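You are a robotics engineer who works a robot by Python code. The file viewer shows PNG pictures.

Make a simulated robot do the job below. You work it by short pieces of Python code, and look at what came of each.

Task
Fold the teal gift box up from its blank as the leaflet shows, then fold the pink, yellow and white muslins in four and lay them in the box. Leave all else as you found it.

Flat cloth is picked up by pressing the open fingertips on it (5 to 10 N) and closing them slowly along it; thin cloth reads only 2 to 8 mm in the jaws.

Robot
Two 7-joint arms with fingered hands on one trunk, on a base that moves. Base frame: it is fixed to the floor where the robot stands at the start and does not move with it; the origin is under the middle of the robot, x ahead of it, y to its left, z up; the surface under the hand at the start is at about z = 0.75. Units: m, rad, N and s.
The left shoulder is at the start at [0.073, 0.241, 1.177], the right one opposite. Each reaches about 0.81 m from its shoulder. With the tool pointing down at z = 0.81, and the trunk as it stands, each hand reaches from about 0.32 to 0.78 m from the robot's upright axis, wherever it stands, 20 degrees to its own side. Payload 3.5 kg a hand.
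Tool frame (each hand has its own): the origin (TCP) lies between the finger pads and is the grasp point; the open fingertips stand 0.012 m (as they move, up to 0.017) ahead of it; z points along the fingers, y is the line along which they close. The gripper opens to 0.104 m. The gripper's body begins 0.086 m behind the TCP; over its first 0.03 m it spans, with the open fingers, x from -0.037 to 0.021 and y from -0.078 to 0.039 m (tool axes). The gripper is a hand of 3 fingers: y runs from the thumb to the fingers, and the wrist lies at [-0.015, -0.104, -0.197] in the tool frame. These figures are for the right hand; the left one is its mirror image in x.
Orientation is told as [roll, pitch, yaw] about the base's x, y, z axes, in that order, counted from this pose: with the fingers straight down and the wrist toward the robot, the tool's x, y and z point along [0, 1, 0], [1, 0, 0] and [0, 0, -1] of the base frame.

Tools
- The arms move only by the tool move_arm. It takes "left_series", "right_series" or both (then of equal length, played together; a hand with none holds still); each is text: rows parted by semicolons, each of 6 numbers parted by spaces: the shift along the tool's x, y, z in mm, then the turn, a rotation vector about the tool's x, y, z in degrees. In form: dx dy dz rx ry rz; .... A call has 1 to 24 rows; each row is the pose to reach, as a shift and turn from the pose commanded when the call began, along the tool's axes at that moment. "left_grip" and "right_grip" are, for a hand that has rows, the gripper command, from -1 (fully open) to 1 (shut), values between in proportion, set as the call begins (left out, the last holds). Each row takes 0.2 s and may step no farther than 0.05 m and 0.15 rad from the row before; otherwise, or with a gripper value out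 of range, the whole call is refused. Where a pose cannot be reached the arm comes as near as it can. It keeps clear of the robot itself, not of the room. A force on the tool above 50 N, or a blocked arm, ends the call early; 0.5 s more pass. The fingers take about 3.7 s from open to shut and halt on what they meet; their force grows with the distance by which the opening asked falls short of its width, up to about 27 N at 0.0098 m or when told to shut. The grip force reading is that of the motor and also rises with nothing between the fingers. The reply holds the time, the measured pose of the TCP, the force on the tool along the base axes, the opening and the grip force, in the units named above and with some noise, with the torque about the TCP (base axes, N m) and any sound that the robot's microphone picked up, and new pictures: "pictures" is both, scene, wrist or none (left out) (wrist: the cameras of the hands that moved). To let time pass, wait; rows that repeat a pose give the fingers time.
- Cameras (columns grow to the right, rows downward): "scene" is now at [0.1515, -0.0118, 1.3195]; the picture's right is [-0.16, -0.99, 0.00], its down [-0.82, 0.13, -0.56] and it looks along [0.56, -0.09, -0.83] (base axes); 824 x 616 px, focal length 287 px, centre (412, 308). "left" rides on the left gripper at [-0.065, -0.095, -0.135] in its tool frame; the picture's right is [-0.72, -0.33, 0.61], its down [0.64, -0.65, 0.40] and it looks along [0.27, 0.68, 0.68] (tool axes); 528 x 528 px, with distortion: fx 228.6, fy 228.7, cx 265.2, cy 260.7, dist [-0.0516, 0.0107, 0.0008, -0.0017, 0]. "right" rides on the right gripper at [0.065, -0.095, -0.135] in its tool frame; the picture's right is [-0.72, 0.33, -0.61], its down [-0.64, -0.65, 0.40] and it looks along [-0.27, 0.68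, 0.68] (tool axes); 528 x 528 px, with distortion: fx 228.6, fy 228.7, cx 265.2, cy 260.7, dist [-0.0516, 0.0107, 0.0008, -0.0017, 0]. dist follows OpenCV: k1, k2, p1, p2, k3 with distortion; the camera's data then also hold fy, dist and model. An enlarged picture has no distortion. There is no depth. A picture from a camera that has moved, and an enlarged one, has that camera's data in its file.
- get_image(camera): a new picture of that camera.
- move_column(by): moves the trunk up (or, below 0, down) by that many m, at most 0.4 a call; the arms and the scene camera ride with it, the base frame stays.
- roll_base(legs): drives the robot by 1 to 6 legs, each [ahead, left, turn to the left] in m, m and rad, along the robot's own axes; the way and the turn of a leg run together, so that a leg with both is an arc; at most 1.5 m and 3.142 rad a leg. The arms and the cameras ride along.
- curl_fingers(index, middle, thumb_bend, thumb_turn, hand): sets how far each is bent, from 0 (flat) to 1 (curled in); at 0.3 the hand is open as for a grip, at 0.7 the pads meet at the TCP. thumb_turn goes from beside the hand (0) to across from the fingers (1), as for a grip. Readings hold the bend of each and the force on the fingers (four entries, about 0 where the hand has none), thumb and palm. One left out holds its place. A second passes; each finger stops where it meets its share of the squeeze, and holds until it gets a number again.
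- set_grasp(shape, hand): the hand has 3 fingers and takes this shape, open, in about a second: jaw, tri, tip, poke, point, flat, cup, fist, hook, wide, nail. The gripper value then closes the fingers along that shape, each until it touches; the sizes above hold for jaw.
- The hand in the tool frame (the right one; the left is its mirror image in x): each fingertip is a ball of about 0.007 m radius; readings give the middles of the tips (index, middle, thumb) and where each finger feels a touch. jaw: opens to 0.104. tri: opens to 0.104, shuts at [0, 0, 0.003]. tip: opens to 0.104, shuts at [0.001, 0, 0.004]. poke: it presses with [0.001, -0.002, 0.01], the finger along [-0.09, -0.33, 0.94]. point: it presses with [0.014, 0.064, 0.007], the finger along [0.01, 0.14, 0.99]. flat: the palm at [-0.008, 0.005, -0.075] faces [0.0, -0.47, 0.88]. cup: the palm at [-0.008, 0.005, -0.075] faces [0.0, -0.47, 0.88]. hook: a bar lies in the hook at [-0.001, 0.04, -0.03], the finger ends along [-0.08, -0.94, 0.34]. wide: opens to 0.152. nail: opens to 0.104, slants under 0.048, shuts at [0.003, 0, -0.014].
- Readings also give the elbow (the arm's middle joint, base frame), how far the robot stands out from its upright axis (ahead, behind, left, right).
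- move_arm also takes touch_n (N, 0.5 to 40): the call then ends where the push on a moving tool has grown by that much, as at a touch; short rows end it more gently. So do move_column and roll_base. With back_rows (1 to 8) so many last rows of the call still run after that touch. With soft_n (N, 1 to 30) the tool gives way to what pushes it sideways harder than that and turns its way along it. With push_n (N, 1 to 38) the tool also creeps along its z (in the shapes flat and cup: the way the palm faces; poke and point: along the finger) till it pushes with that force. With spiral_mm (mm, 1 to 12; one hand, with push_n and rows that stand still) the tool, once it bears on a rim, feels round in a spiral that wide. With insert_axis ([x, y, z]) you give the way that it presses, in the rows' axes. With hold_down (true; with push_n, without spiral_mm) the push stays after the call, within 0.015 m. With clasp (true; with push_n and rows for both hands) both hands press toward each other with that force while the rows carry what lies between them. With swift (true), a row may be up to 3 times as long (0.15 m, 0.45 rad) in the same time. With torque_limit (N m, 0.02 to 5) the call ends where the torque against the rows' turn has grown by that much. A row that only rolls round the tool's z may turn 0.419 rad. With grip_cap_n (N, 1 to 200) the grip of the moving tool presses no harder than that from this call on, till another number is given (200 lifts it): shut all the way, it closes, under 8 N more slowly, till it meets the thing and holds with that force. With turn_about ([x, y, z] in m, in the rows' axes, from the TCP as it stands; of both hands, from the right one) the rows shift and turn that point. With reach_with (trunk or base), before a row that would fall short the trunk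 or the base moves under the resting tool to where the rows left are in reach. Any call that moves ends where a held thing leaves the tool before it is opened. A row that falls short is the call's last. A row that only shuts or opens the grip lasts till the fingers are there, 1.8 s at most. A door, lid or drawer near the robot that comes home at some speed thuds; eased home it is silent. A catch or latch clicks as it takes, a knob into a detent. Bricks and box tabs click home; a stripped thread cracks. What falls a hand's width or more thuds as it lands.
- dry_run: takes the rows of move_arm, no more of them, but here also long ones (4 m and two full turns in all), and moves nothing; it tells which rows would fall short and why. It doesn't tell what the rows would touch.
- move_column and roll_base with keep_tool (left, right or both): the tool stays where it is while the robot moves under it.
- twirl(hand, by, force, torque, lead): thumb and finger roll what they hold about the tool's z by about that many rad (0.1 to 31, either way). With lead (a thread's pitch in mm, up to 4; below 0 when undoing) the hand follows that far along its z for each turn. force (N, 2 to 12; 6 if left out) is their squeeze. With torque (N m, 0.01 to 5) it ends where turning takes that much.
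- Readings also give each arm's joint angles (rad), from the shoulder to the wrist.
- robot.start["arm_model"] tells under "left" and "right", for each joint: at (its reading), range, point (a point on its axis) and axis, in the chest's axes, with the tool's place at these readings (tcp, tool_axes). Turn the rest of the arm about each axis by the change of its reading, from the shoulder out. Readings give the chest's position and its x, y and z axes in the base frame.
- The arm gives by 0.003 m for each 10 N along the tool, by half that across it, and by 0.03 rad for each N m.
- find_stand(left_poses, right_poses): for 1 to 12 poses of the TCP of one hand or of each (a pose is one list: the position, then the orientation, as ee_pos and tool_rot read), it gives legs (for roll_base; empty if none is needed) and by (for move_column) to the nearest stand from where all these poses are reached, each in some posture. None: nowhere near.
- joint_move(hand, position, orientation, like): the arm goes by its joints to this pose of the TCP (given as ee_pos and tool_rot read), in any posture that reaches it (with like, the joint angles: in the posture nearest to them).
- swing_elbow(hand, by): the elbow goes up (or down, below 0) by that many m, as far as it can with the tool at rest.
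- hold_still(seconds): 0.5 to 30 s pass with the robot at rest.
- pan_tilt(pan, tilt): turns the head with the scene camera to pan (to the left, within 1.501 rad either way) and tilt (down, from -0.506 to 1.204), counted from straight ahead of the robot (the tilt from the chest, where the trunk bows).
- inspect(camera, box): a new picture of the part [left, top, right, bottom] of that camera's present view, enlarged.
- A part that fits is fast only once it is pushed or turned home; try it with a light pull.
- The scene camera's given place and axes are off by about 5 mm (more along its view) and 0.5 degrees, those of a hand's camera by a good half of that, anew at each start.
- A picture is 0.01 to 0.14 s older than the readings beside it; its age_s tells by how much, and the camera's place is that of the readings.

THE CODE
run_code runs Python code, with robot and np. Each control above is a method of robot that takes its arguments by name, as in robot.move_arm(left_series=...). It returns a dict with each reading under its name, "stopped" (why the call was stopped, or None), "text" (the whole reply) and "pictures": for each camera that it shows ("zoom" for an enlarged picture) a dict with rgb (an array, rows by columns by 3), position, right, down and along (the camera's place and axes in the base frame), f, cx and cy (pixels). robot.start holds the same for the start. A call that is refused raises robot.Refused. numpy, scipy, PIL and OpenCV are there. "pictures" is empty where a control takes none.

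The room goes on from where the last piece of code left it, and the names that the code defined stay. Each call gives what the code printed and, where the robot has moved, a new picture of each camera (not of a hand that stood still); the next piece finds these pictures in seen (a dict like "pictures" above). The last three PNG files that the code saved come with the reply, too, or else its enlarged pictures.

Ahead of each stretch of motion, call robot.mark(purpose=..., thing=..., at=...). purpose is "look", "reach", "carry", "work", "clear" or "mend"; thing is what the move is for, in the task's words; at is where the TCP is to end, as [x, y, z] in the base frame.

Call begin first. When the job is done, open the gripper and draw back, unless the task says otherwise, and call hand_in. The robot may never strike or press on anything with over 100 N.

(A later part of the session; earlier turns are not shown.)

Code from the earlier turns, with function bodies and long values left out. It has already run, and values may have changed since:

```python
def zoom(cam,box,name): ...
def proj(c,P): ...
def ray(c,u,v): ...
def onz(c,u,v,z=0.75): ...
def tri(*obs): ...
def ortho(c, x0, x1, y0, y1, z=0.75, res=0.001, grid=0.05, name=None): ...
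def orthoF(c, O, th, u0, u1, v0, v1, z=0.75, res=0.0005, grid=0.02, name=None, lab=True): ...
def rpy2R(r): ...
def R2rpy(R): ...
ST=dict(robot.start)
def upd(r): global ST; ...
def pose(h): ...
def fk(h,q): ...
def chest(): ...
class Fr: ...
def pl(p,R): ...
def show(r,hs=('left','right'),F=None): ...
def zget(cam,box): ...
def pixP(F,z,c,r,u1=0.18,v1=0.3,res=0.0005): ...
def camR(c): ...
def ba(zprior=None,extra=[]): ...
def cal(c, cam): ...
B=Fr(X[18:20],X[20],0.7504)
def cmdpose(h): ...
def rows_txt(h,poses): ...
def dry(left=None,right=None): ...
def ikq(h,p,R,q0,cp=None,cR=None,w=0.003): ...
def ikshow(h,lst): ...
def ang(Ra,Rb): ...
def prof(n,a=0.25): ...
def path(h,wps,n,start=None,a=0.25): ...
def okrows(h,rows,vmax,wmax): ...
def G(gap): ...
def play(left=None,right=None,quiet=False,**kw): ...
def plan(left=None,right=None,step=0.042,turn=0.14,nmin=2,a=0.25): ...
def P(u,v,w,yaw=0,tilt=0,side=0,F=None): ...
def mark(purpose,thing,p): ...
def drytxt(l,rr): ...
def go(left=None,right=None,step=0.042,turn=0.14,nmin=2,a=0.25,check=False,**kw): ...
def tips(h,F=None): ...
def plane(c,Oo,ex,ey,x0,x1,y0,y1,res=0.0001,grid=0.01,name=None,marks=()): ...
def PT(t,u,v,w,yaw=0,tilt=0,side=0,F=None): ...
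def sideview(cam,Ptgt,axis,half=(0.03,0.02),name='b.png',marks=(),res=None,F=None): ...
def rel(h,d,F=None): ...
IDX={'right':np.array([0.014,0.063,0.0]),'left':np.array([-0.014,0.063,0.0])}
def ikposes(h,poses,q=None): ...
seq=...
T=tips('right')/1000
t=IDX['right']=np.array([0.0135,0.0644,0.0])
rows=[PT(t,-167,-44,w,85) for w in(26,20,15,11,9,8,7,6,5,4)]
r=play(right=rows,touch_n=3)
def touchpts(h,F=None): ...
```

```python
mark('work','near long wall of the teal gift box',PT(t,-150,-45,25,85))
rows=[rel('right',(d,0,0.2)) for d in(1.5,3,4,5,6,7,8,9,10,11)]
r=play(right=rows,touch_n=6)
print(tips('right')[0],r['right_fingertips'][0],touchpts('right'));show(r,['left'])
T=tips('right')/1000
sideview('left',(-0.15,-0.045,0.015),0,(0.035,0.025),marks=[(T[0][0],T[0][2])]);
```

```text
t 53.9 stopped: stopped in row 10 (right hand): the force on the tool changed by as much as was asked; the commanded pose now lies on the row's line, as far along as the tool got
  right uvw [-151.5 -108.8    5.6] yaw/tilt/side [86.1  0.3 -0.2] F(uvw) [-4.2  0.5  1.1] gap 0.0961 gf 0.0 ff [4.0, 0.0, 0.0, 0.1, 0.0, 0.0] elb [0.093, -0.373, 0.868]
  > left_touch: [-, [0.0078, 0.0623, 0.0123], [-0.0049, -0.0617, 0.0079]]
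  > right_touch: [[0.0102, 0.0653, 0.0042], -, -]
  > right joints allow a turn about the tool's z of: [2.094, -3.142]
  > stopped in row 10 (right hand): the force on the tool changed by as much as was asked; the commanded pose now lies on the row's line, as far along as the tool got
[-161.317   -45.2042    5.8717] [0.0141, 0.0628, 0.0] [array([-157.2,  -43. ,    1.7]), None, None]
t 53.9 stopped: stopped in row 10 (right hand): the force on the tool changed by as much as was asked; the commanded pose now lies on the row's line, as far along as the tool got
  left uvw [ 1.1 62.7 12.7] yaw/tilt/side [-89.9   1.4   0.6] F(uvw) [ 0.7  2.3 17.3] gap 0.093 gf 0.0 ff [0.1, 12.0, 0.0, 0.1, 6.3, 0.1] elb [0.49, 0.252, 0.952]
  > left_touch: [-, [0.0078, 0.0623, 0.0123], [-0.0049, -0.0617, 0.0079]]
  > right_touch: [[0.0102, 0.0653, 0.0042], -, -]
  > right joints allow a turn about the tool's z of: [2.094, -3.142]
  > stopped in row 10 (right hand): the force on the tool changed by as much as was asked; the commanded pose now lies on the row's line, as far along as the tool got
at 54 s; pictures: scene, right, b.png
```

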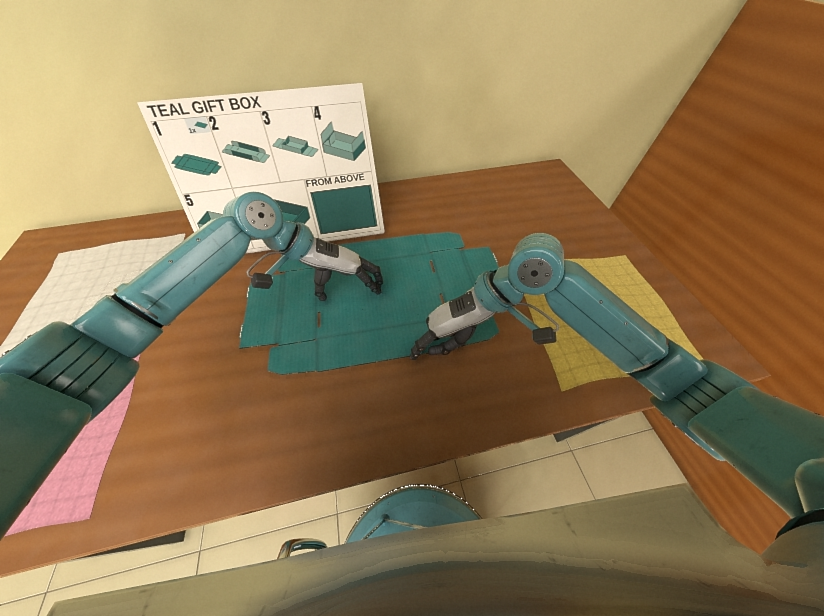

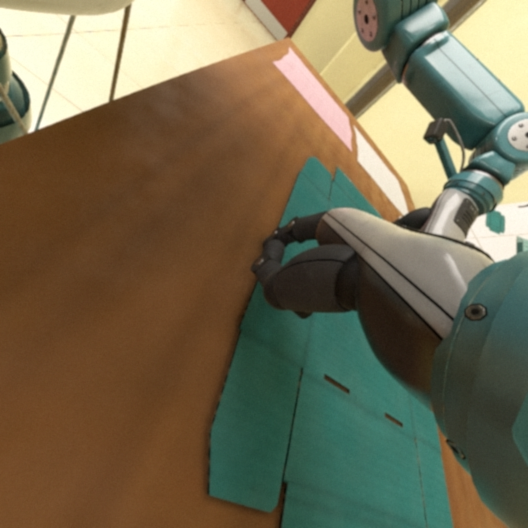

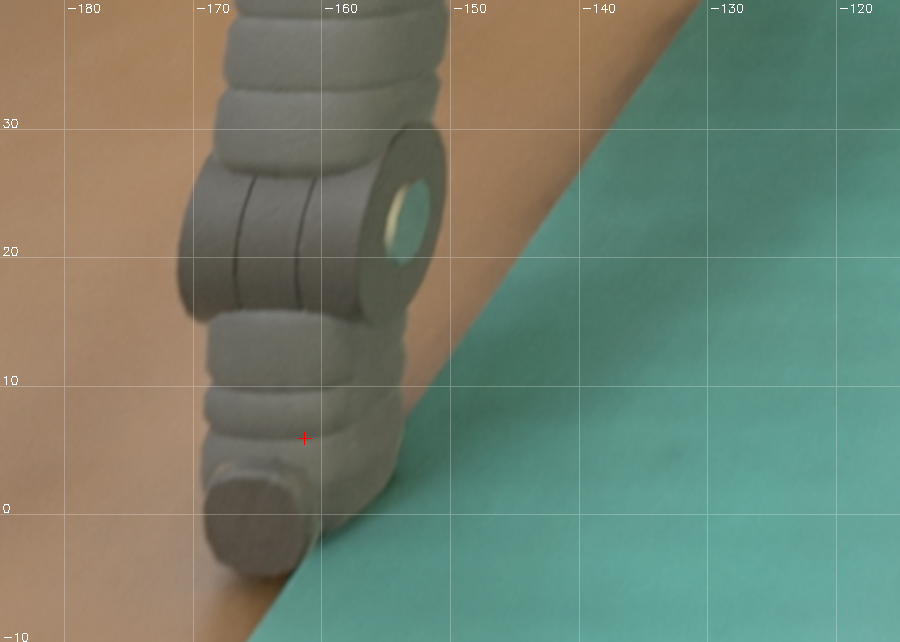

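```python
rows=[rel('right',(1.5,0,0)),rel('right',(3,0,0.2))]+[rel('right',(67*(1-np.cos(np.radians(a)))+3.3,0,0.3+67*np.sin(np.radians(a)))) for a in(1,2.5,4.5,7,10,13,15)]
r=play(right=rows)
print(tips('right')[0],r['right_fingertips'][0],touchpts('right'));show(r,['left'])
T=tips('right')/1000
sideview('left',(-0.14,-0.045,0.02),0,(0.045,0.03),marks=[(T[0][0],T[0][2])]);
```

```text
t 59.2 stopped: None
  right uvw [-144.  -109.3   22. ] yaw/tilt/side [84.9 -0.  -0.1] F(uvw) [ 0.   0.  -0.4] gap 0.0961 gf 0.0 ff [0.1, 0.0, 0.1, 0.0, 0.0, 0.0] elb [0.102, -0.375, 0.873]
  > left_touch: [-, [0.0079, 0.0632, 0.0116], [-0.0051, -0.0616, 0.0074]]
  > right joints allow a turn about the tool's z of: [2.094, -2.967]
[-152.1547  -45.7218   21.7724] [0.0138, 0.0626, 0.0002] []
t 59.2 stopped: None
  left uvw [ 2.3 61.9 12.3] yaw/tilt/side [-89.6   1.2   0.6] F(uvw) [ 2.3 -0.4 17.1] gap 0.0933 gf 0.1 ff [0.1, 9.6, 0.1, 0.0, 8.3, 0.0] elb [0.49, 0.251, 0.952]
  > left_touch: [-, [0.0079, 0.0632, 0.0116], [-0.0051, -0.0616, 0.0074]]
  > right joints allow a turn about the tool's z of: [2.094, -2.967]
at 60 s; pictures: scene, right, b.png
```

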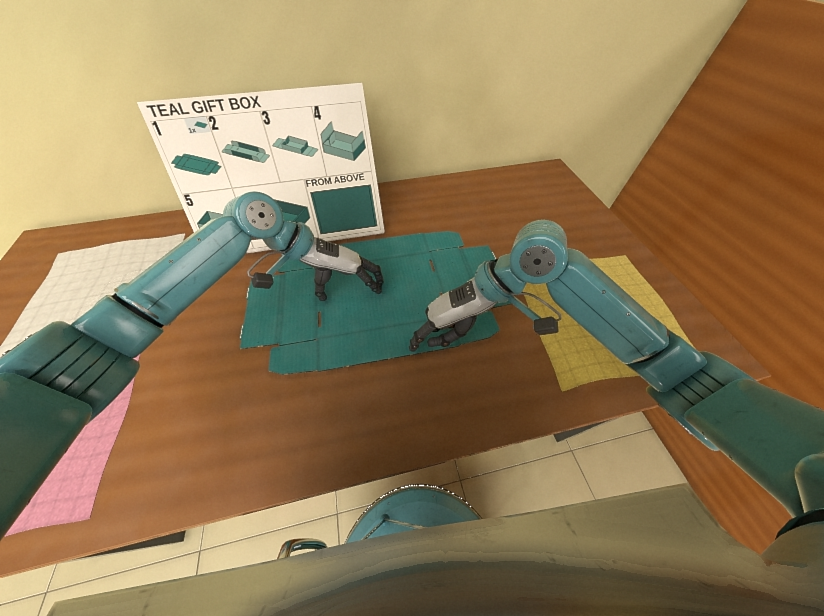

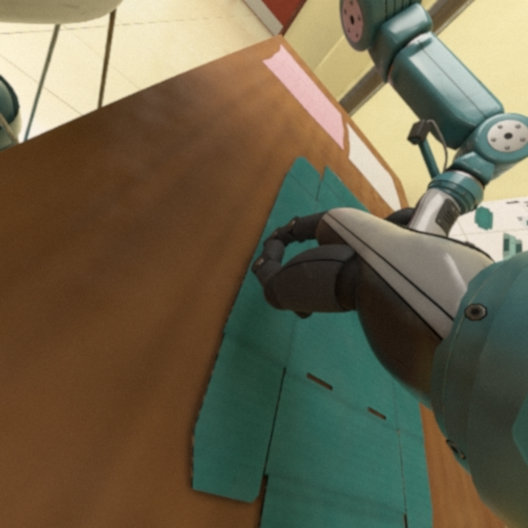

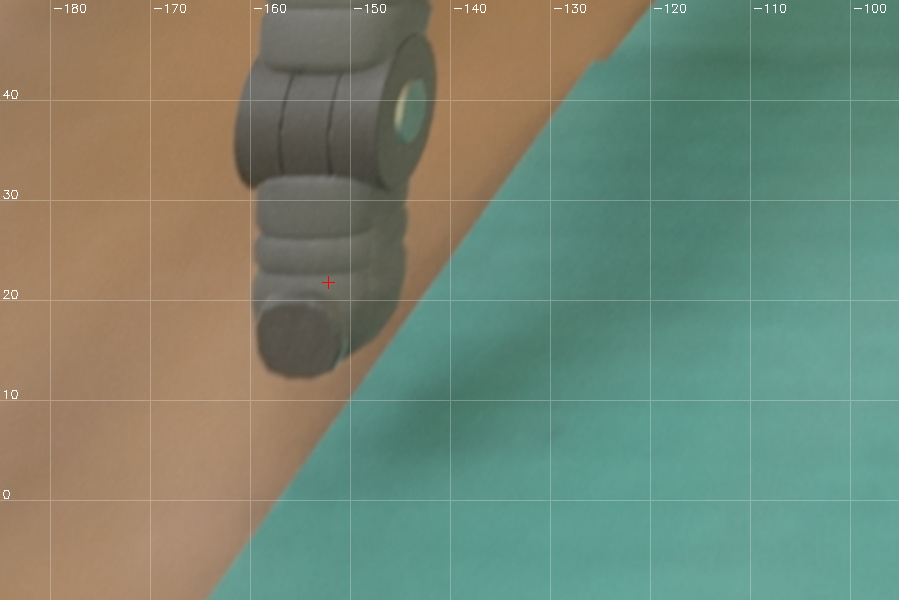

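```python
z=cal(zget('scene',[230,200,530,400]),'scene')
orthoF(z,B.O,B.th,-0.18,0.18,-0.3,0.3,z=0.753,name='a.png');
c=cal(robot.get_image(camera='scene')['pictures']['scene'],'scene')
orthoF(c,B.O,B.th,-0.45,0.45,-0.8,0.95,z=0.75,res=0.0013,grid=0.05,name='b.png');
zoom('right',[170,230,330,520],'c.png');
```

```text
at 63 s; pictures: a.png, b.png, c.png
```

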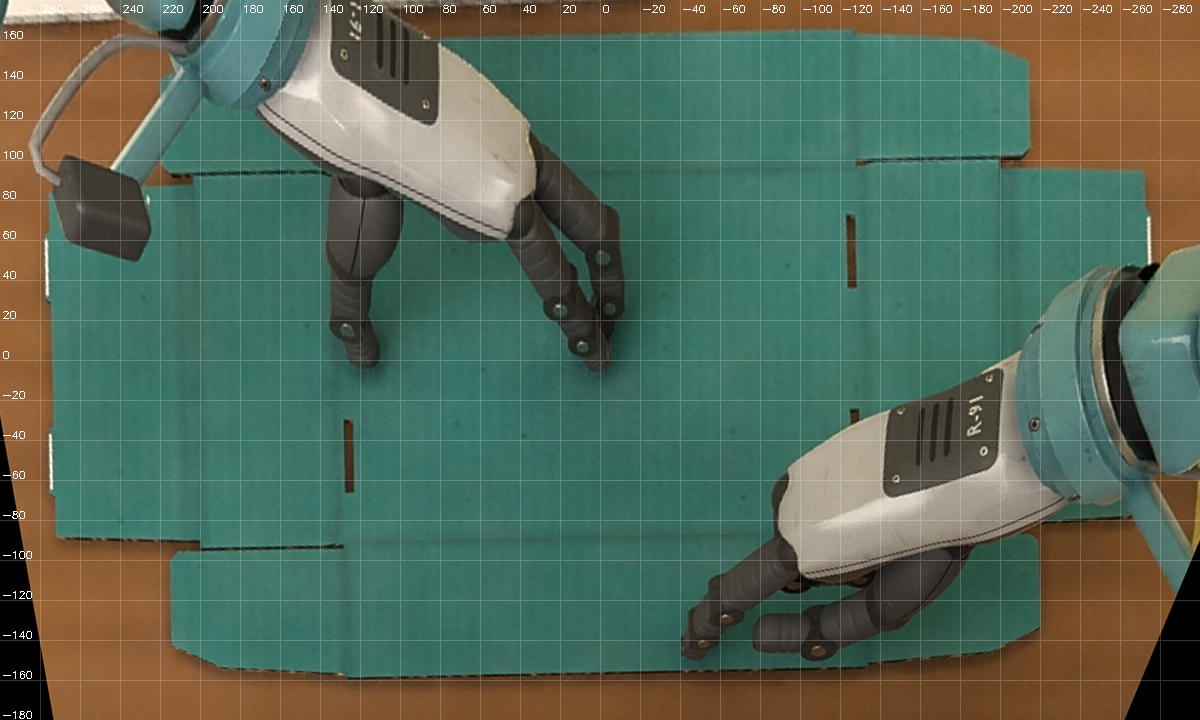

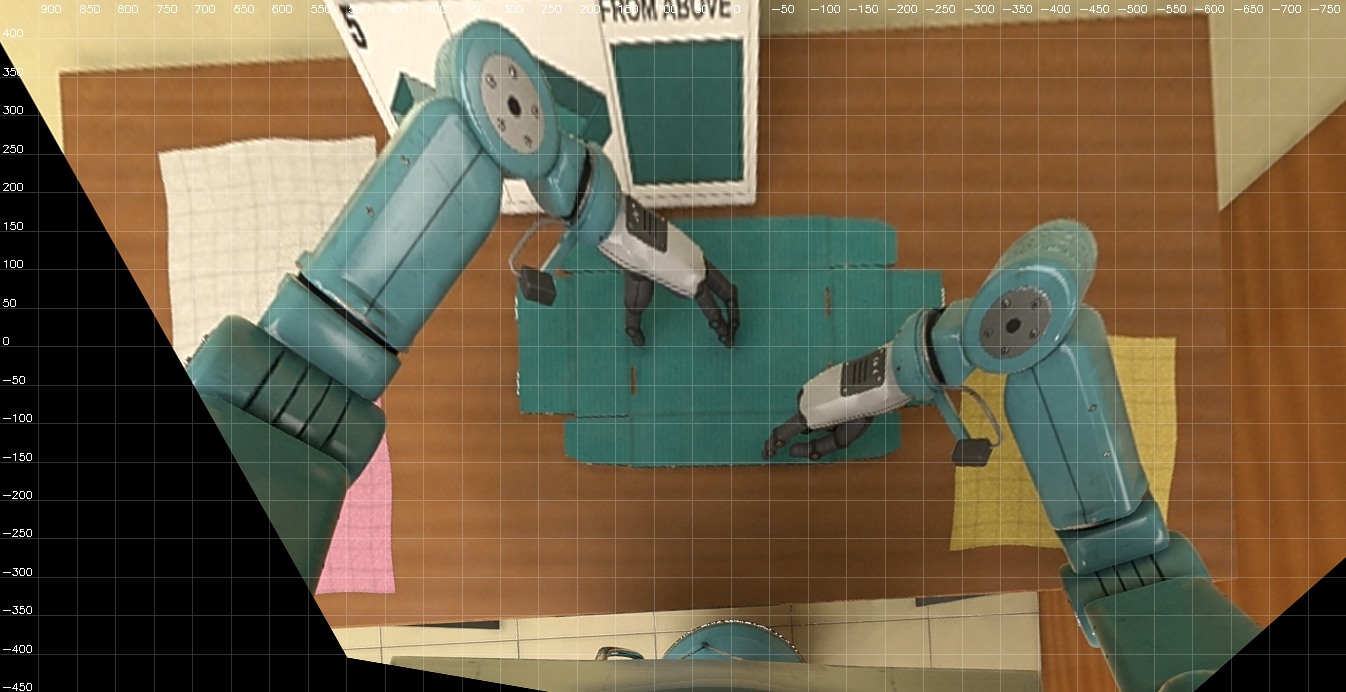

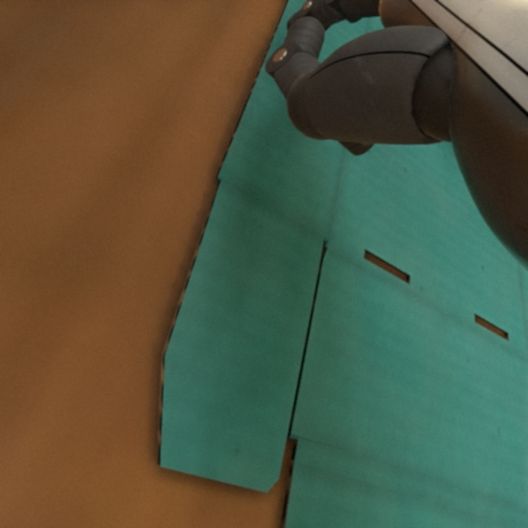

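```python
mark('mend','slide the blank of the teal gift box to the table edge',P(-290,135,12))
r=upd(robot.roll_base(legs=[[-0.05,0.03,0.03]],touch_n=25));CMD={'left':None,'right':None}
show(r);print(r['robot x, y, heading'],tips('left'))
z=cal(zget('scene',[230,200,530,400]),'scene')
orthoF(z,B.O,B.th,-0.22,0.14,-0.26,0.34,z=0.753,name='a.png');
```

```text
t 64.8 stopped: None
  left uvw [-49.4 107.6  12.8] yaw/tilt/side [-88.    1.2   0.8] F(uvw) [ 4.6 -3.6 16.6] gap 0.0918 gf 0.1 ff [0.0, 9.7, 0.0, 0.0, 8.0, 0.2] elb [0.45, 0.31, 0.952]
  right uvw [-191.2  -66.1   22.3] yaw/tilt/side [86.6 -0.  -0.2] F(uvw) [0.4 0.2 0. ] gap 0.0961 gf 0.1 ff [0.0, 0.0, 0.0, 0.0, 0.0, 0.0] elb [0.081, -0.325, 0.873]
  > left_touch: [-, [0.008, 0.0617, 0.0121], [-0.0055, -0.0602, 0.0088]]
[0.0023, 0.1267, -0.377] [[-53.3465  49.2524  11.2355]
 [-35.7305  49.4629  10.4905]
 [-51.846  161.0912  10.7664]]
at 65 s; pictures: scene, right, left, a.png
```

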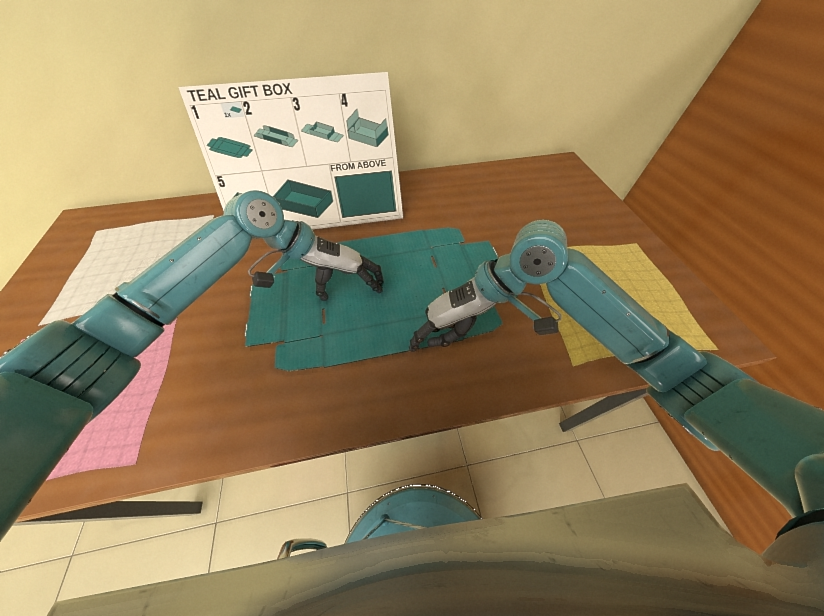

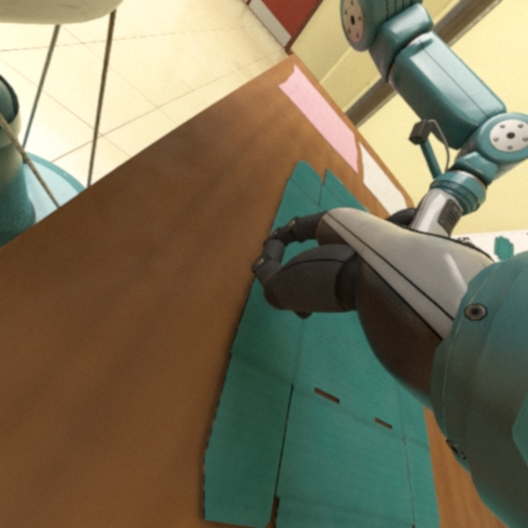

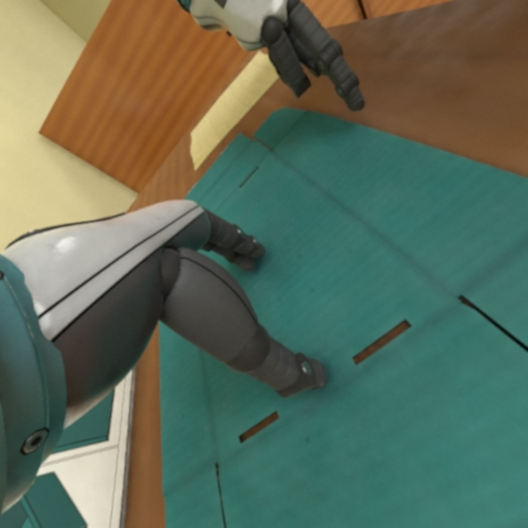

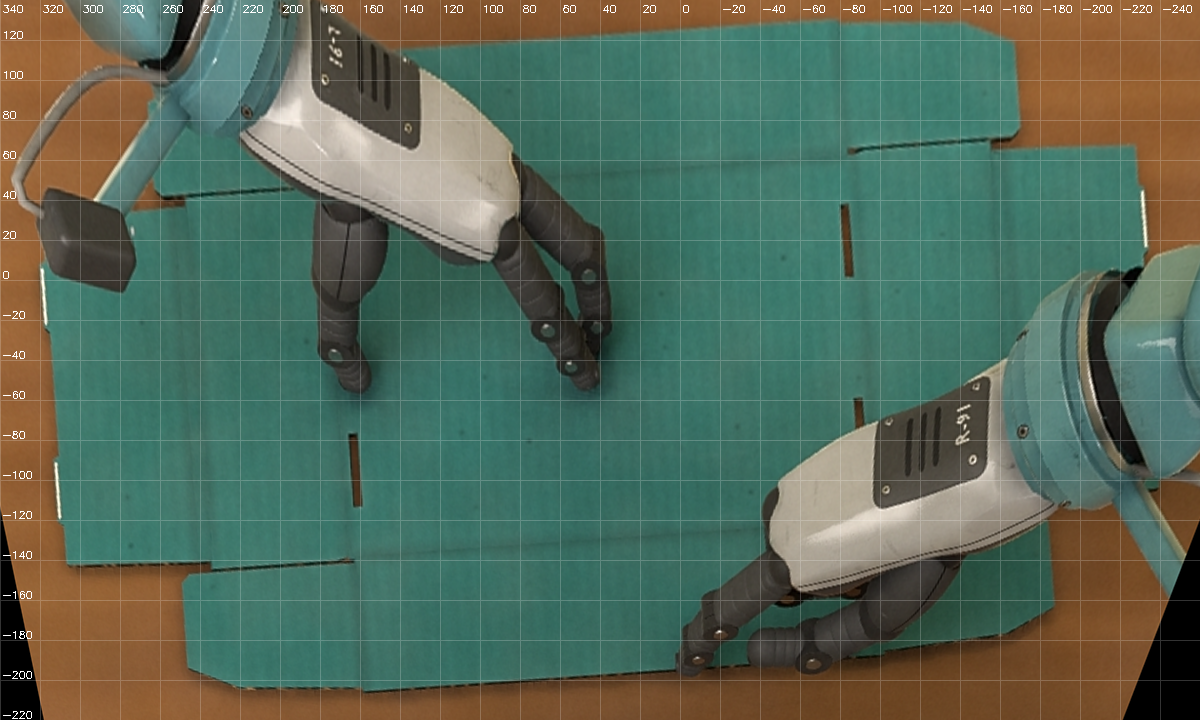

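```python
r=upd(robot.roll_base(legs=[[-0.27,0.01,0.0]],touch_n=25));CMD={'left':None,'right':None}
show(r);print(r['robot x, y, heading'],tips('left'))
z=cal(zget('scene',[230,200,530,400]),'scene')
orthoF(z,B.O,B.th,-0.47,-0.11,-0.25,0.35,z=0.753,name='a.png');
```

```text
t 71.5 stopped: None
  left uvw [-319.4  115.8   11.7] yaw/tilt/side [-87.9   1.3   0.7] F(uvw) [ 0.2  0.4 -0.7] gap 0.1038 gf 0.0 ff [0.0, 0.0, 0.0, 0.0, 0.1, 0.1] elb [0.202, 0.42, 0.952]
  right uvw [-461.2  -57.8   21.7] yaw/tilt/side [86.7 -0.  -0.1] F(uvw) [-0.1  0.1 -0.2] gap 0.0961 gf 0.1 ff [0.0, 0.0, 0.0, 0.0, 0.0, 0.0] elb [-0.167, -0.216, 0.873]
[-0.2474, 0.2365, -0.371] [[-323.3425   57.4469   10.2639]
 [-306.6767   56.7051    8.0938]
 [-322.1846  175.9615    8.6066]]
at 72 s; pictures: scene, right, left, a.png
```

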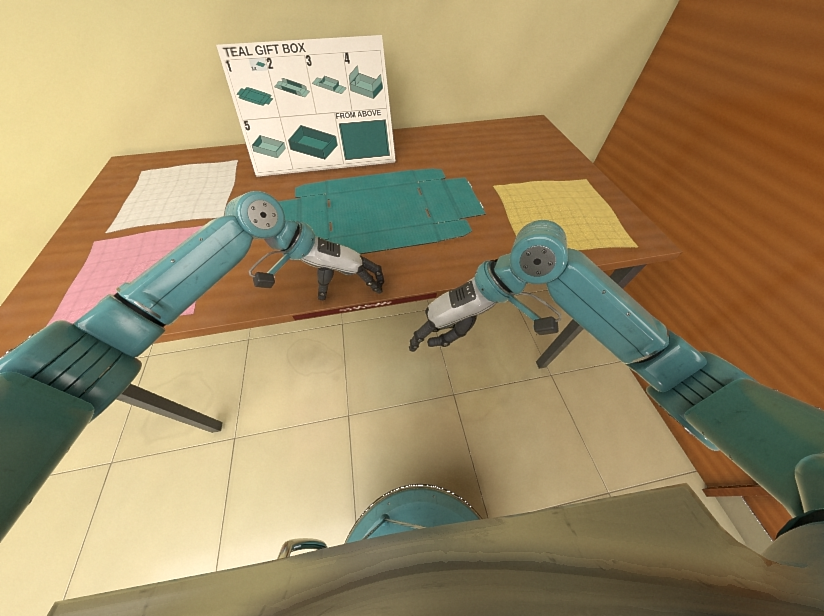

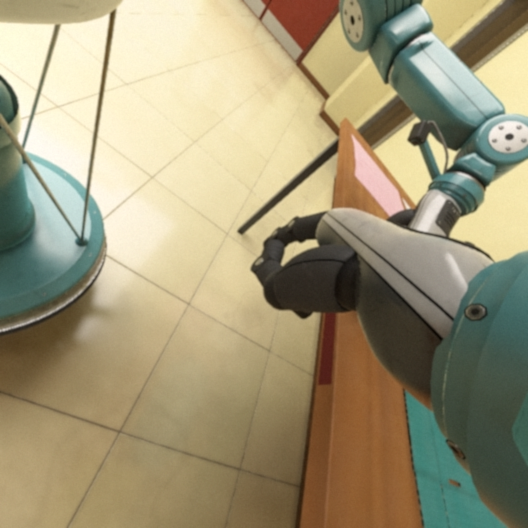

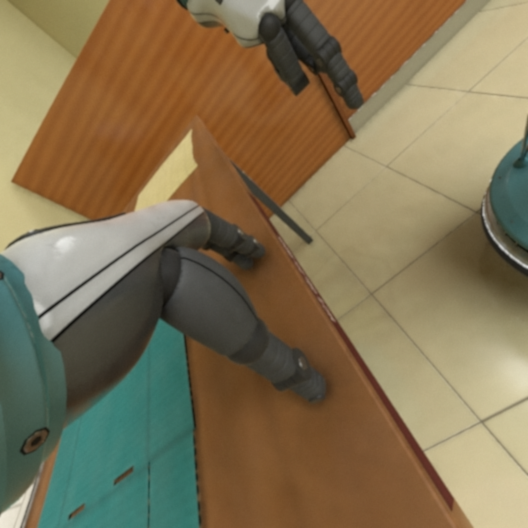

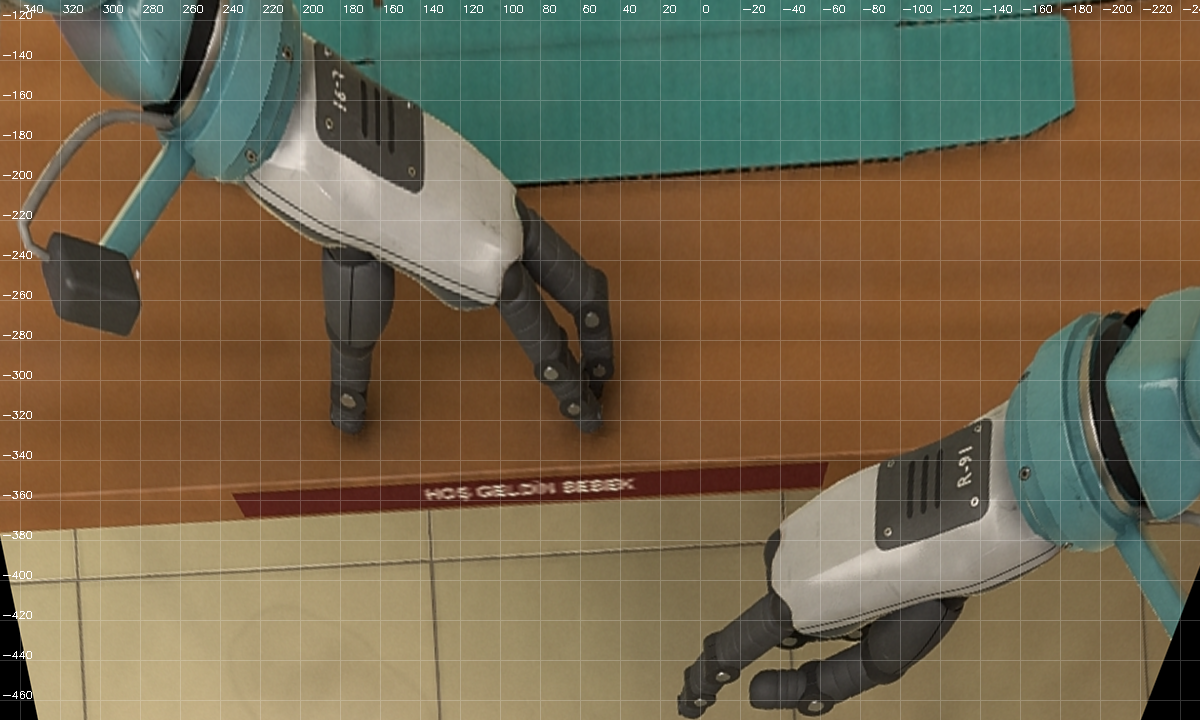

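```python
Tt=Fr(B.p(-0.342,0.05)[:2],B.th+np.radians(2.8),0.7503)
z=cal(zget('scene',[260,150,510,330]),'scene')
orthoF(z,Tt.O,Tt.th,-0.03,0.49,-0.31,0.31,z=0.753,res=0.00055,name='a.png');
B00=B;B=Tt
print('shoulders',[B.inv(chest()[0]+chest()[1]@np.array([0.02,s*0.2405,0])) for s in(1,-1)])
t=IDX['right']
for yaw,tl in((0,0),(0,10),(20,10),(20,15),(30,15)):
    print(yaw,tl);ikposes('right',[PT(t,230,-30,9,yaw,tl),PT(t,-22,-30,5,yaw,tl)])
ikposes('left',[P(190,80,20,0),P(190,80,20,-20),P(190,80,20,-20,10)])
```

```text
shoulders [array([-0.4355,  0.2564,  0.3451]), array([-0.4542, -0.2242,  0.3453])]
0 0
right [166. -44.   9.] err 0.0002 0.001 [ 1.26 -0.08 -0.78  0.78  0.26 -1.1   0.62] elb [-0.186 -0.19   0.208] ext 0.559
right [-86. -44.   5.] err 0.0001 0.000 [ 0.68  0.25 -0.94  2.09  0.   -1.75  0.93] elb [-0.311 -0.282  0.085] ext 0.343
0 10
right [167. -44.  -2.] err 0.0001 0.001 [ 1.08 -0.06 -0.69  0.98 -0.01 -1.02  0.67] elb [-0.213 -0.198  0.163] ext 0.539
right [-85. -44.  -6.] err 0.0001 0.000 [ 0.46  0.21 -0.88  2.12 -0.31 -1.56  0.82] elb [-0.371 -0.268  0.057] ext 0.335
20 10
right [175. -64.  -2.] err 0.0001 0.000 [ 1.09  0.04 -0.61  0.94  0.4  -0.87  0.09] elb [-0.209 -0.228  0.167] ext 0.543
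right [-77. -64.  -6.] err 0.0001 0.000 [ 0.38  0.29 -0.64  2.16  0.05 -1.32  0.38] elb [-0.391 -0.297  0.058] ext 0.324
20 15
right [176. -64.  -8.] err 0.0001 0.001 [ 1.01  0.03 -0.53  1.    0.34 -0.79  0.06] elb [-0.224 -0.227  0.148] ext 0.536
right [-76. -64. -12.] err 0.0001 0.000 [ 0.24  0.22 -0.55  2.17 -0.01 -1.17  0.27] elb [-0.428 -0.277  0.048] ext 0.323
30 15
right [183. -73.  -8.] err 0.0001 0.000 [ 1.1   0.08 -0.58  0.87  0.7  -0.73 -0.28] elb [-0.209 -0.242  0.168] ext 0.550
right [-69. -73. -12.] err 0.0001 0.000 [ 0.28  0.29 -0.48  2.13  0.26 -1.12  0.06] elb [-0.416 -0.3    0.054] ext 0.331
left [190.  80.  20.] err 0.0000 0.001 [ 1.39  0.07 -1.09  0.75  0.55 -1.05  0.75] elb [-0.153  0.24   0.237] ext 0.560
left [190.  80.  20.] err 0.0000 0.000 [ 1.39  0.11 -1.03  0.73  0.79 -0.93  0.25] elb [-0.153  0.255  0.237] ext 0.562
left [190.  80.  20.] err 0.0000 0.000 [ 1.26  0.23 -1.02  1.    0.62 -0.83  0.42] elb [-0.169  0.292  0.206] ext 0.536
at 72 s; pictures: a.png
```

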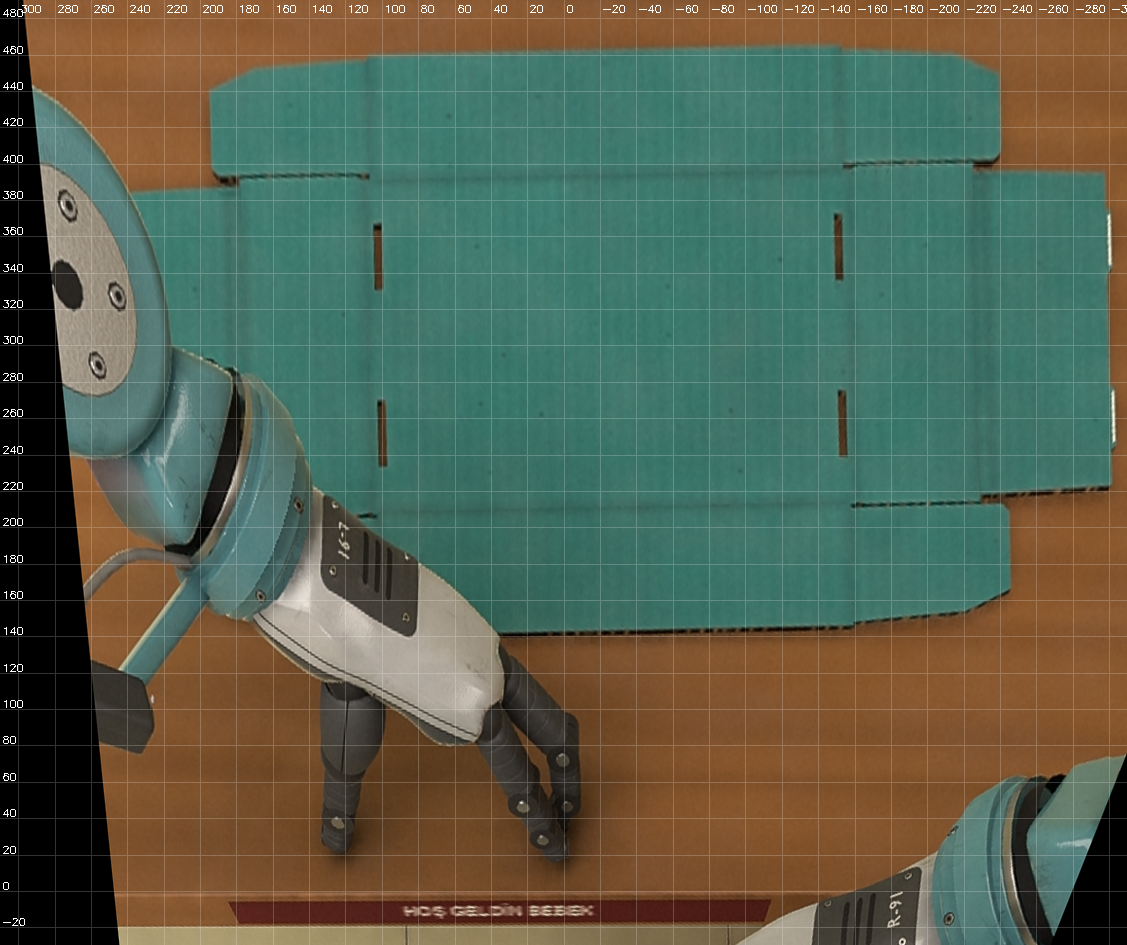

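```python
mark('mend','slide the blank of the teal gift box to the table edge',PT(t,227,-35,9,20,5))
r=go([P(35,100,70,-80),P(110,210,110,-40)],[PT(t,60,-70,55,50,2),PT(t,200,-38,40,22,5),PT(t,227,-35,14,20,5)])
rows=[PT(t,227,-35,w,20,5) for w in(11,9.5,9,9,9)]
r=play(right=rows,push_n=7)
print(tips('right')[0],r['right_fingertips'][0],touchpts('right'),B.inv(r['right_elbow']))
```

```text
t 74.4 stopped: None
  left uvw [110.  210.  110.2] yaw/tilt/side [-40.1   0.2   0. ] F(uvw) [-0.3 -0.  -0.4] gap 0.1038 gf 0.1 ff [0.0, 0.0, 0.1, 0.0, 0.1, 0.1] elb [0.212, 0.5011, 1.002]
  right uvw [171.1 -69.8   8.3] yaw/tilt/side [20.   5.1  0.1] F(uvw) [0.1 0.4 0.2] gap 0.0961 gf 0.0 ff [0.0, 0.0, 0.0, 0.1, 0.1, 0.0] elb [-0.002, -0.111, 0.934]
  > left joints allow a turn about the tool's z of: [1.047, -2.443]
  > right joints allow a turn about the tool's z of: [1.047, -0.524]
t 75.9 stopped: None
  right uvw [173.8 -68.5   0.8] yaw/tilt/side [19.9  6.   0.2] F(uvw) [-2.3 -1.7  6.5] gap 0.0 gf 0.0 ff [6.5, 0.1, 0.1, 0.0, 0.0, 0.0] elb [-0.002, -0.108, 0.933]
  > left_mean force: [0.01, 0.19, -0.93]
  > right_mean force: [-1.89, -0.75, 5.69]
  > right_touch: [[0.0131, 0.0632, 0.0057], -, -]
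  > right joints allow a turn about the tool's z of: [1.047, -0.524]
[227.6679 -34.252    7.2169] [0.0138, 0.0626, 0.0002] [array([229. , -34.5,   1.8]), None, None] [-0.1996 -0.2234  0.1827]
at 76 s; pictures: scene, right, left
```

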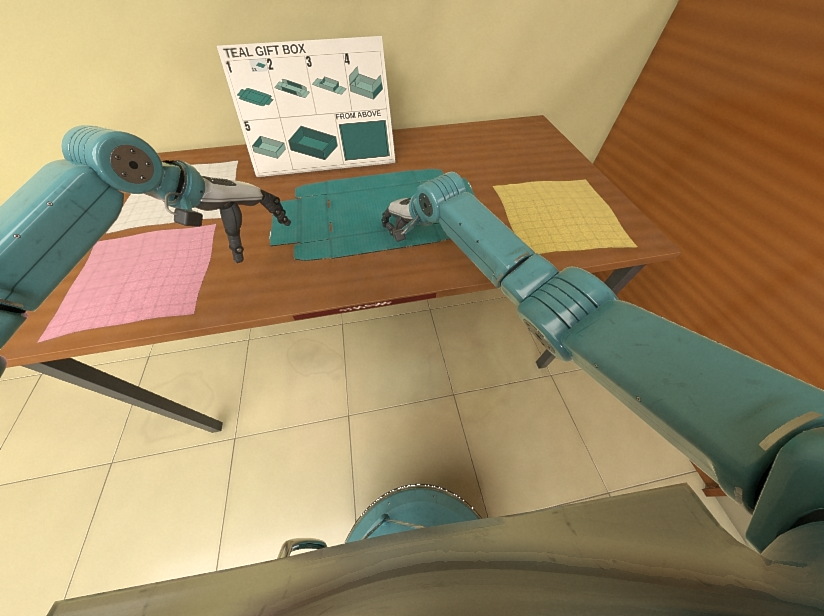

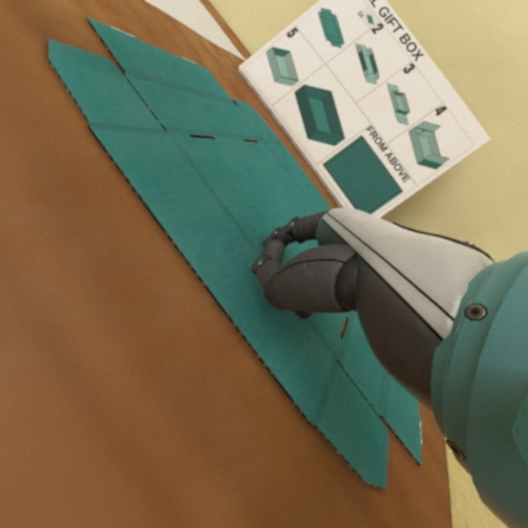

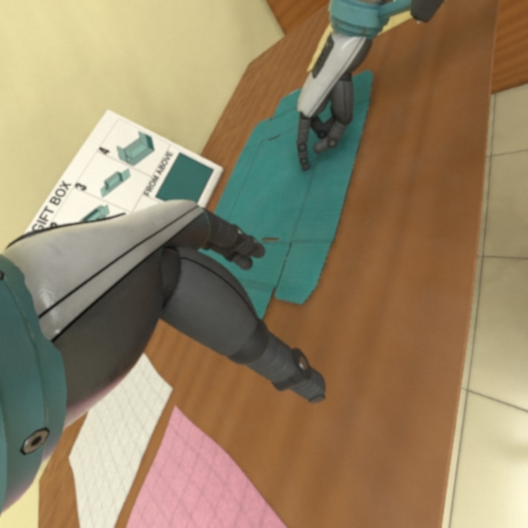

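```python
mark('mend','slide the blank of the teal gift box to the table edge',PT(t,10,-35,8,20,5))
r=go(right=[rel('right',(-215,0,0))],step=0.016,push_n=7)
print(tips('right')[0],r['right_fingertips'][0],touchpts('right'),B.inv(r['right_elbow']))
z=cal(zget('scene',[230,200,530,400]),'scene')
orthoF(z,B.O,B.th,-0.1,0.28,-0.32,0.28,z=0.753,name='a.png');
```

```text
t 79.8 stopped: None
  right uvw [-33.8 -66.3  -1.6] yaw/tilt/side [19.5  8.2  0.7] F(uvw) [ 6.3  0.4 16.3] gap 0.0 gf 0.1 ff [16.6, 0.0, 0.0, 0.1, 0.0, 0.1] elb [-0.164, -0.133, 0.825]
  > right_touch: [[0.0149, 0.0639, 0.0052], -, -]
  > right joints allow a turn about the tool's z of: [1.222, -3.665]
[ 19.3015 -32.5741   8.3083] [0.0141, 0.0621, -0.0009] [array([ 21.5, -30.9,   2.5]), None, None] [-0.3441 -0.3008  0.0747]
at 80 s; pictures: scene, right, a.png
```

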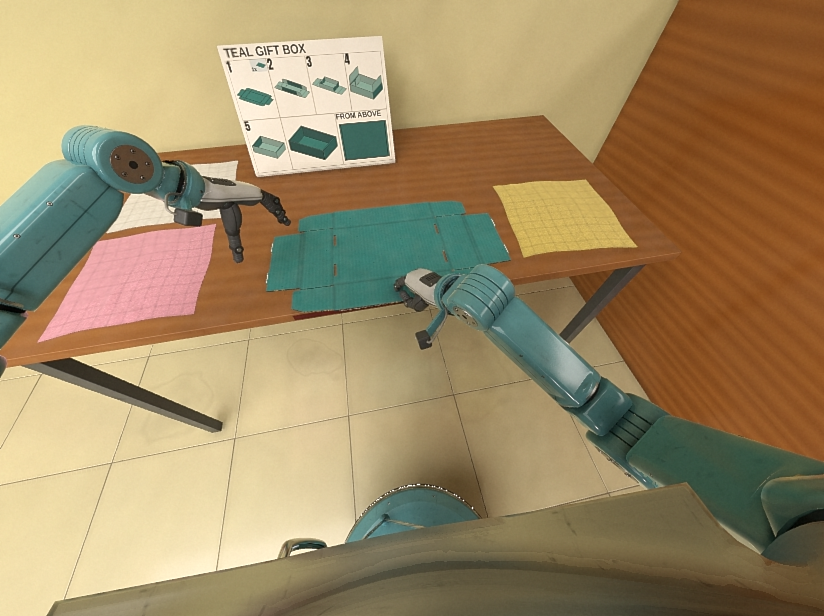

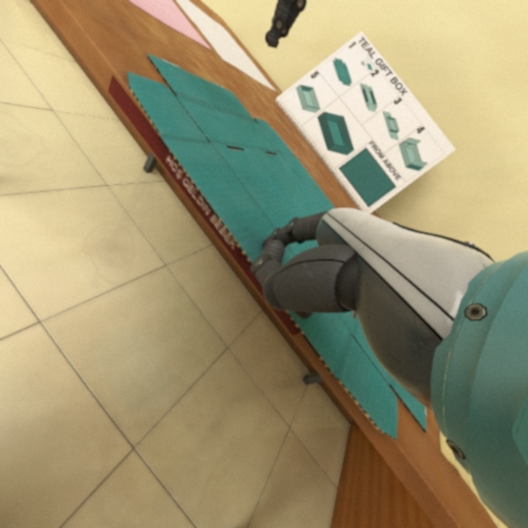

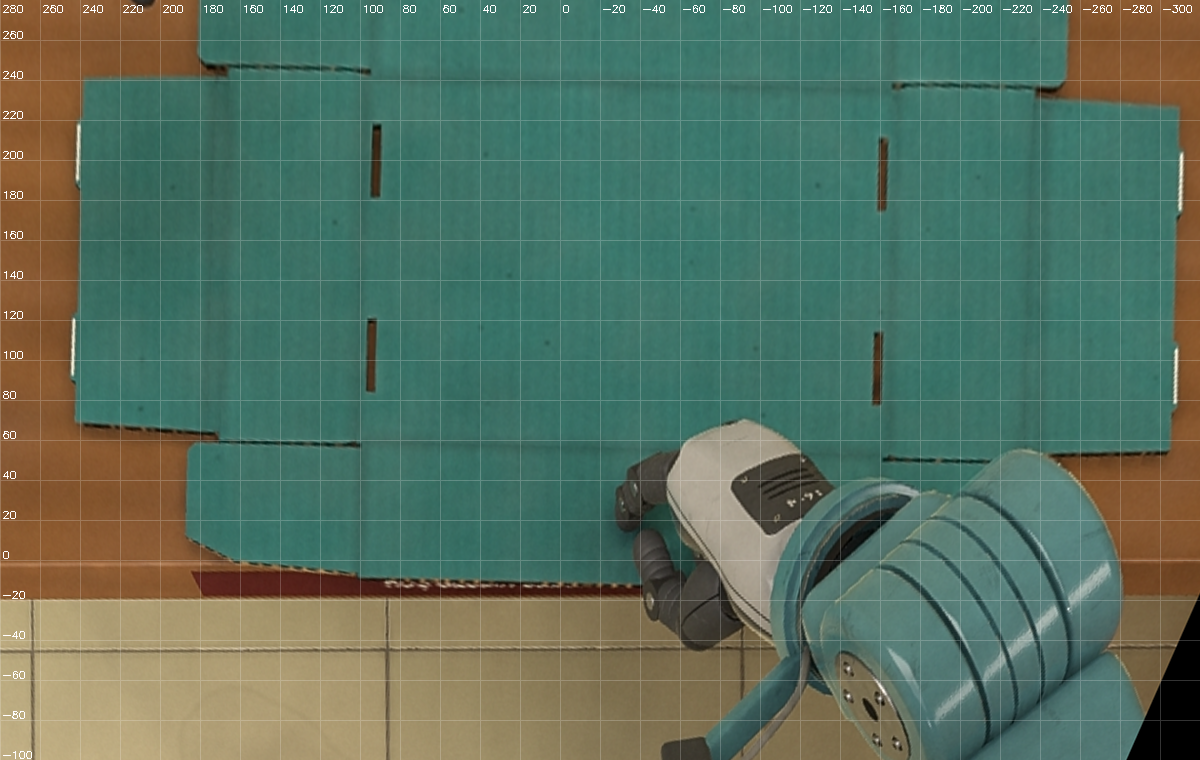

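```python
mark('mend','slide the blank of the teal gift box to the table edge',PT(t,4,-33,8,20,5))
CMD['right']=None
p,R=pose('right');off=np.array([0,0,0.0])
r=go(right=[rel('right',(0,0,12)),rel('right',(30,0,20)),rel('right',(55,0,11))],step=0.018)
print(tips('right')[0])
CMD['right']=None
T0=tips('right')[0]
rows=[PT(t,72,-33,w,20,5) for w in(12,10,9,8.5,8.5)]
r=play(right=rows,push_n=9)
print(tips('right')[0],touchpts('right'))
r=go(right=[rel('right',(-66,0,0))],step=0.006,push_n=9)
print(tips('right')[0],r['right_fingertips'][0],touchpts('right'),B.inv(r['right_elbow']))
z=cal(zget('scene',[230,200,530,400]),'scene')
orthoF(z,B.O,B.th,-0.1,0.28,-0.32,0.28,z=0.753,name='a.png');
```

```text
t 81.5 stopped: None
  right uvw [ 16.3 -66.3   2.9] yaw/tilt/side [20.2  6.8  0.5] F(uvw) [-4.4 -0.9  9.8] gap 0.0961 gf 0.0 ff [9.3, 0.0, 0.0, 0.0, 0.0, 0.0] elb [-0.122, -0.132, 0.84]
  > right_touch: [[0.0154, 0.0596, 0.0077], -, -]
  > right joints allow a turn about the tool's z of: [1.396, -2.269]
[ 65.4482 -35.3905   7.5899]
t 83.1 stopped: None
  right uvw [ 18.3 -68.7  -0.2] yaw/tilt/side [19.7  4.7 -0.2] F(uvw) [ 0.8 -0.4  8.1] gap 0.0 gf 0.1 ff [7.8, 0.0, 0.0, 0.0, 0.0, 0.1] elb [-0.115, -0.131, 0.843]
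  > right_touch: [[0.0144, 0.0682, 0.0017], -, -]
  > right joints allow a turn about the tool's z of: [1.571, -2.094]
[ 75.7874 -32.9934   7.5049] [array([ 77.5, -32.2,   3.6]), None, None]
t 86.2 stopped: None
  right uvw [-44.1 -67.4   1. ] yaw/tilt/side [19.4  5.6 -0. ] F(uvw) [ 4.9  0.1 13.4] gap 0.0 gf 0.1 ff [13.0, 0.0, 0.1, 0.0, 0.0, 0.0] elb [-0.161, -0.131, 0.825]
  > right_touch: [[0.0153, 0.0652, 0.005], -, -]
  > right joints allow a turn about the tool's z of: [1.222, -3.665]
[ 10.3226 -34.5841   6.6176] [0.0129, 0.0625, 0.0005] [array([ 12.5, -31.3,   2.4]), None, None] [-0.3419 -0.298   0.0747]
at 86 s; pictures: scene, right, a.png
```

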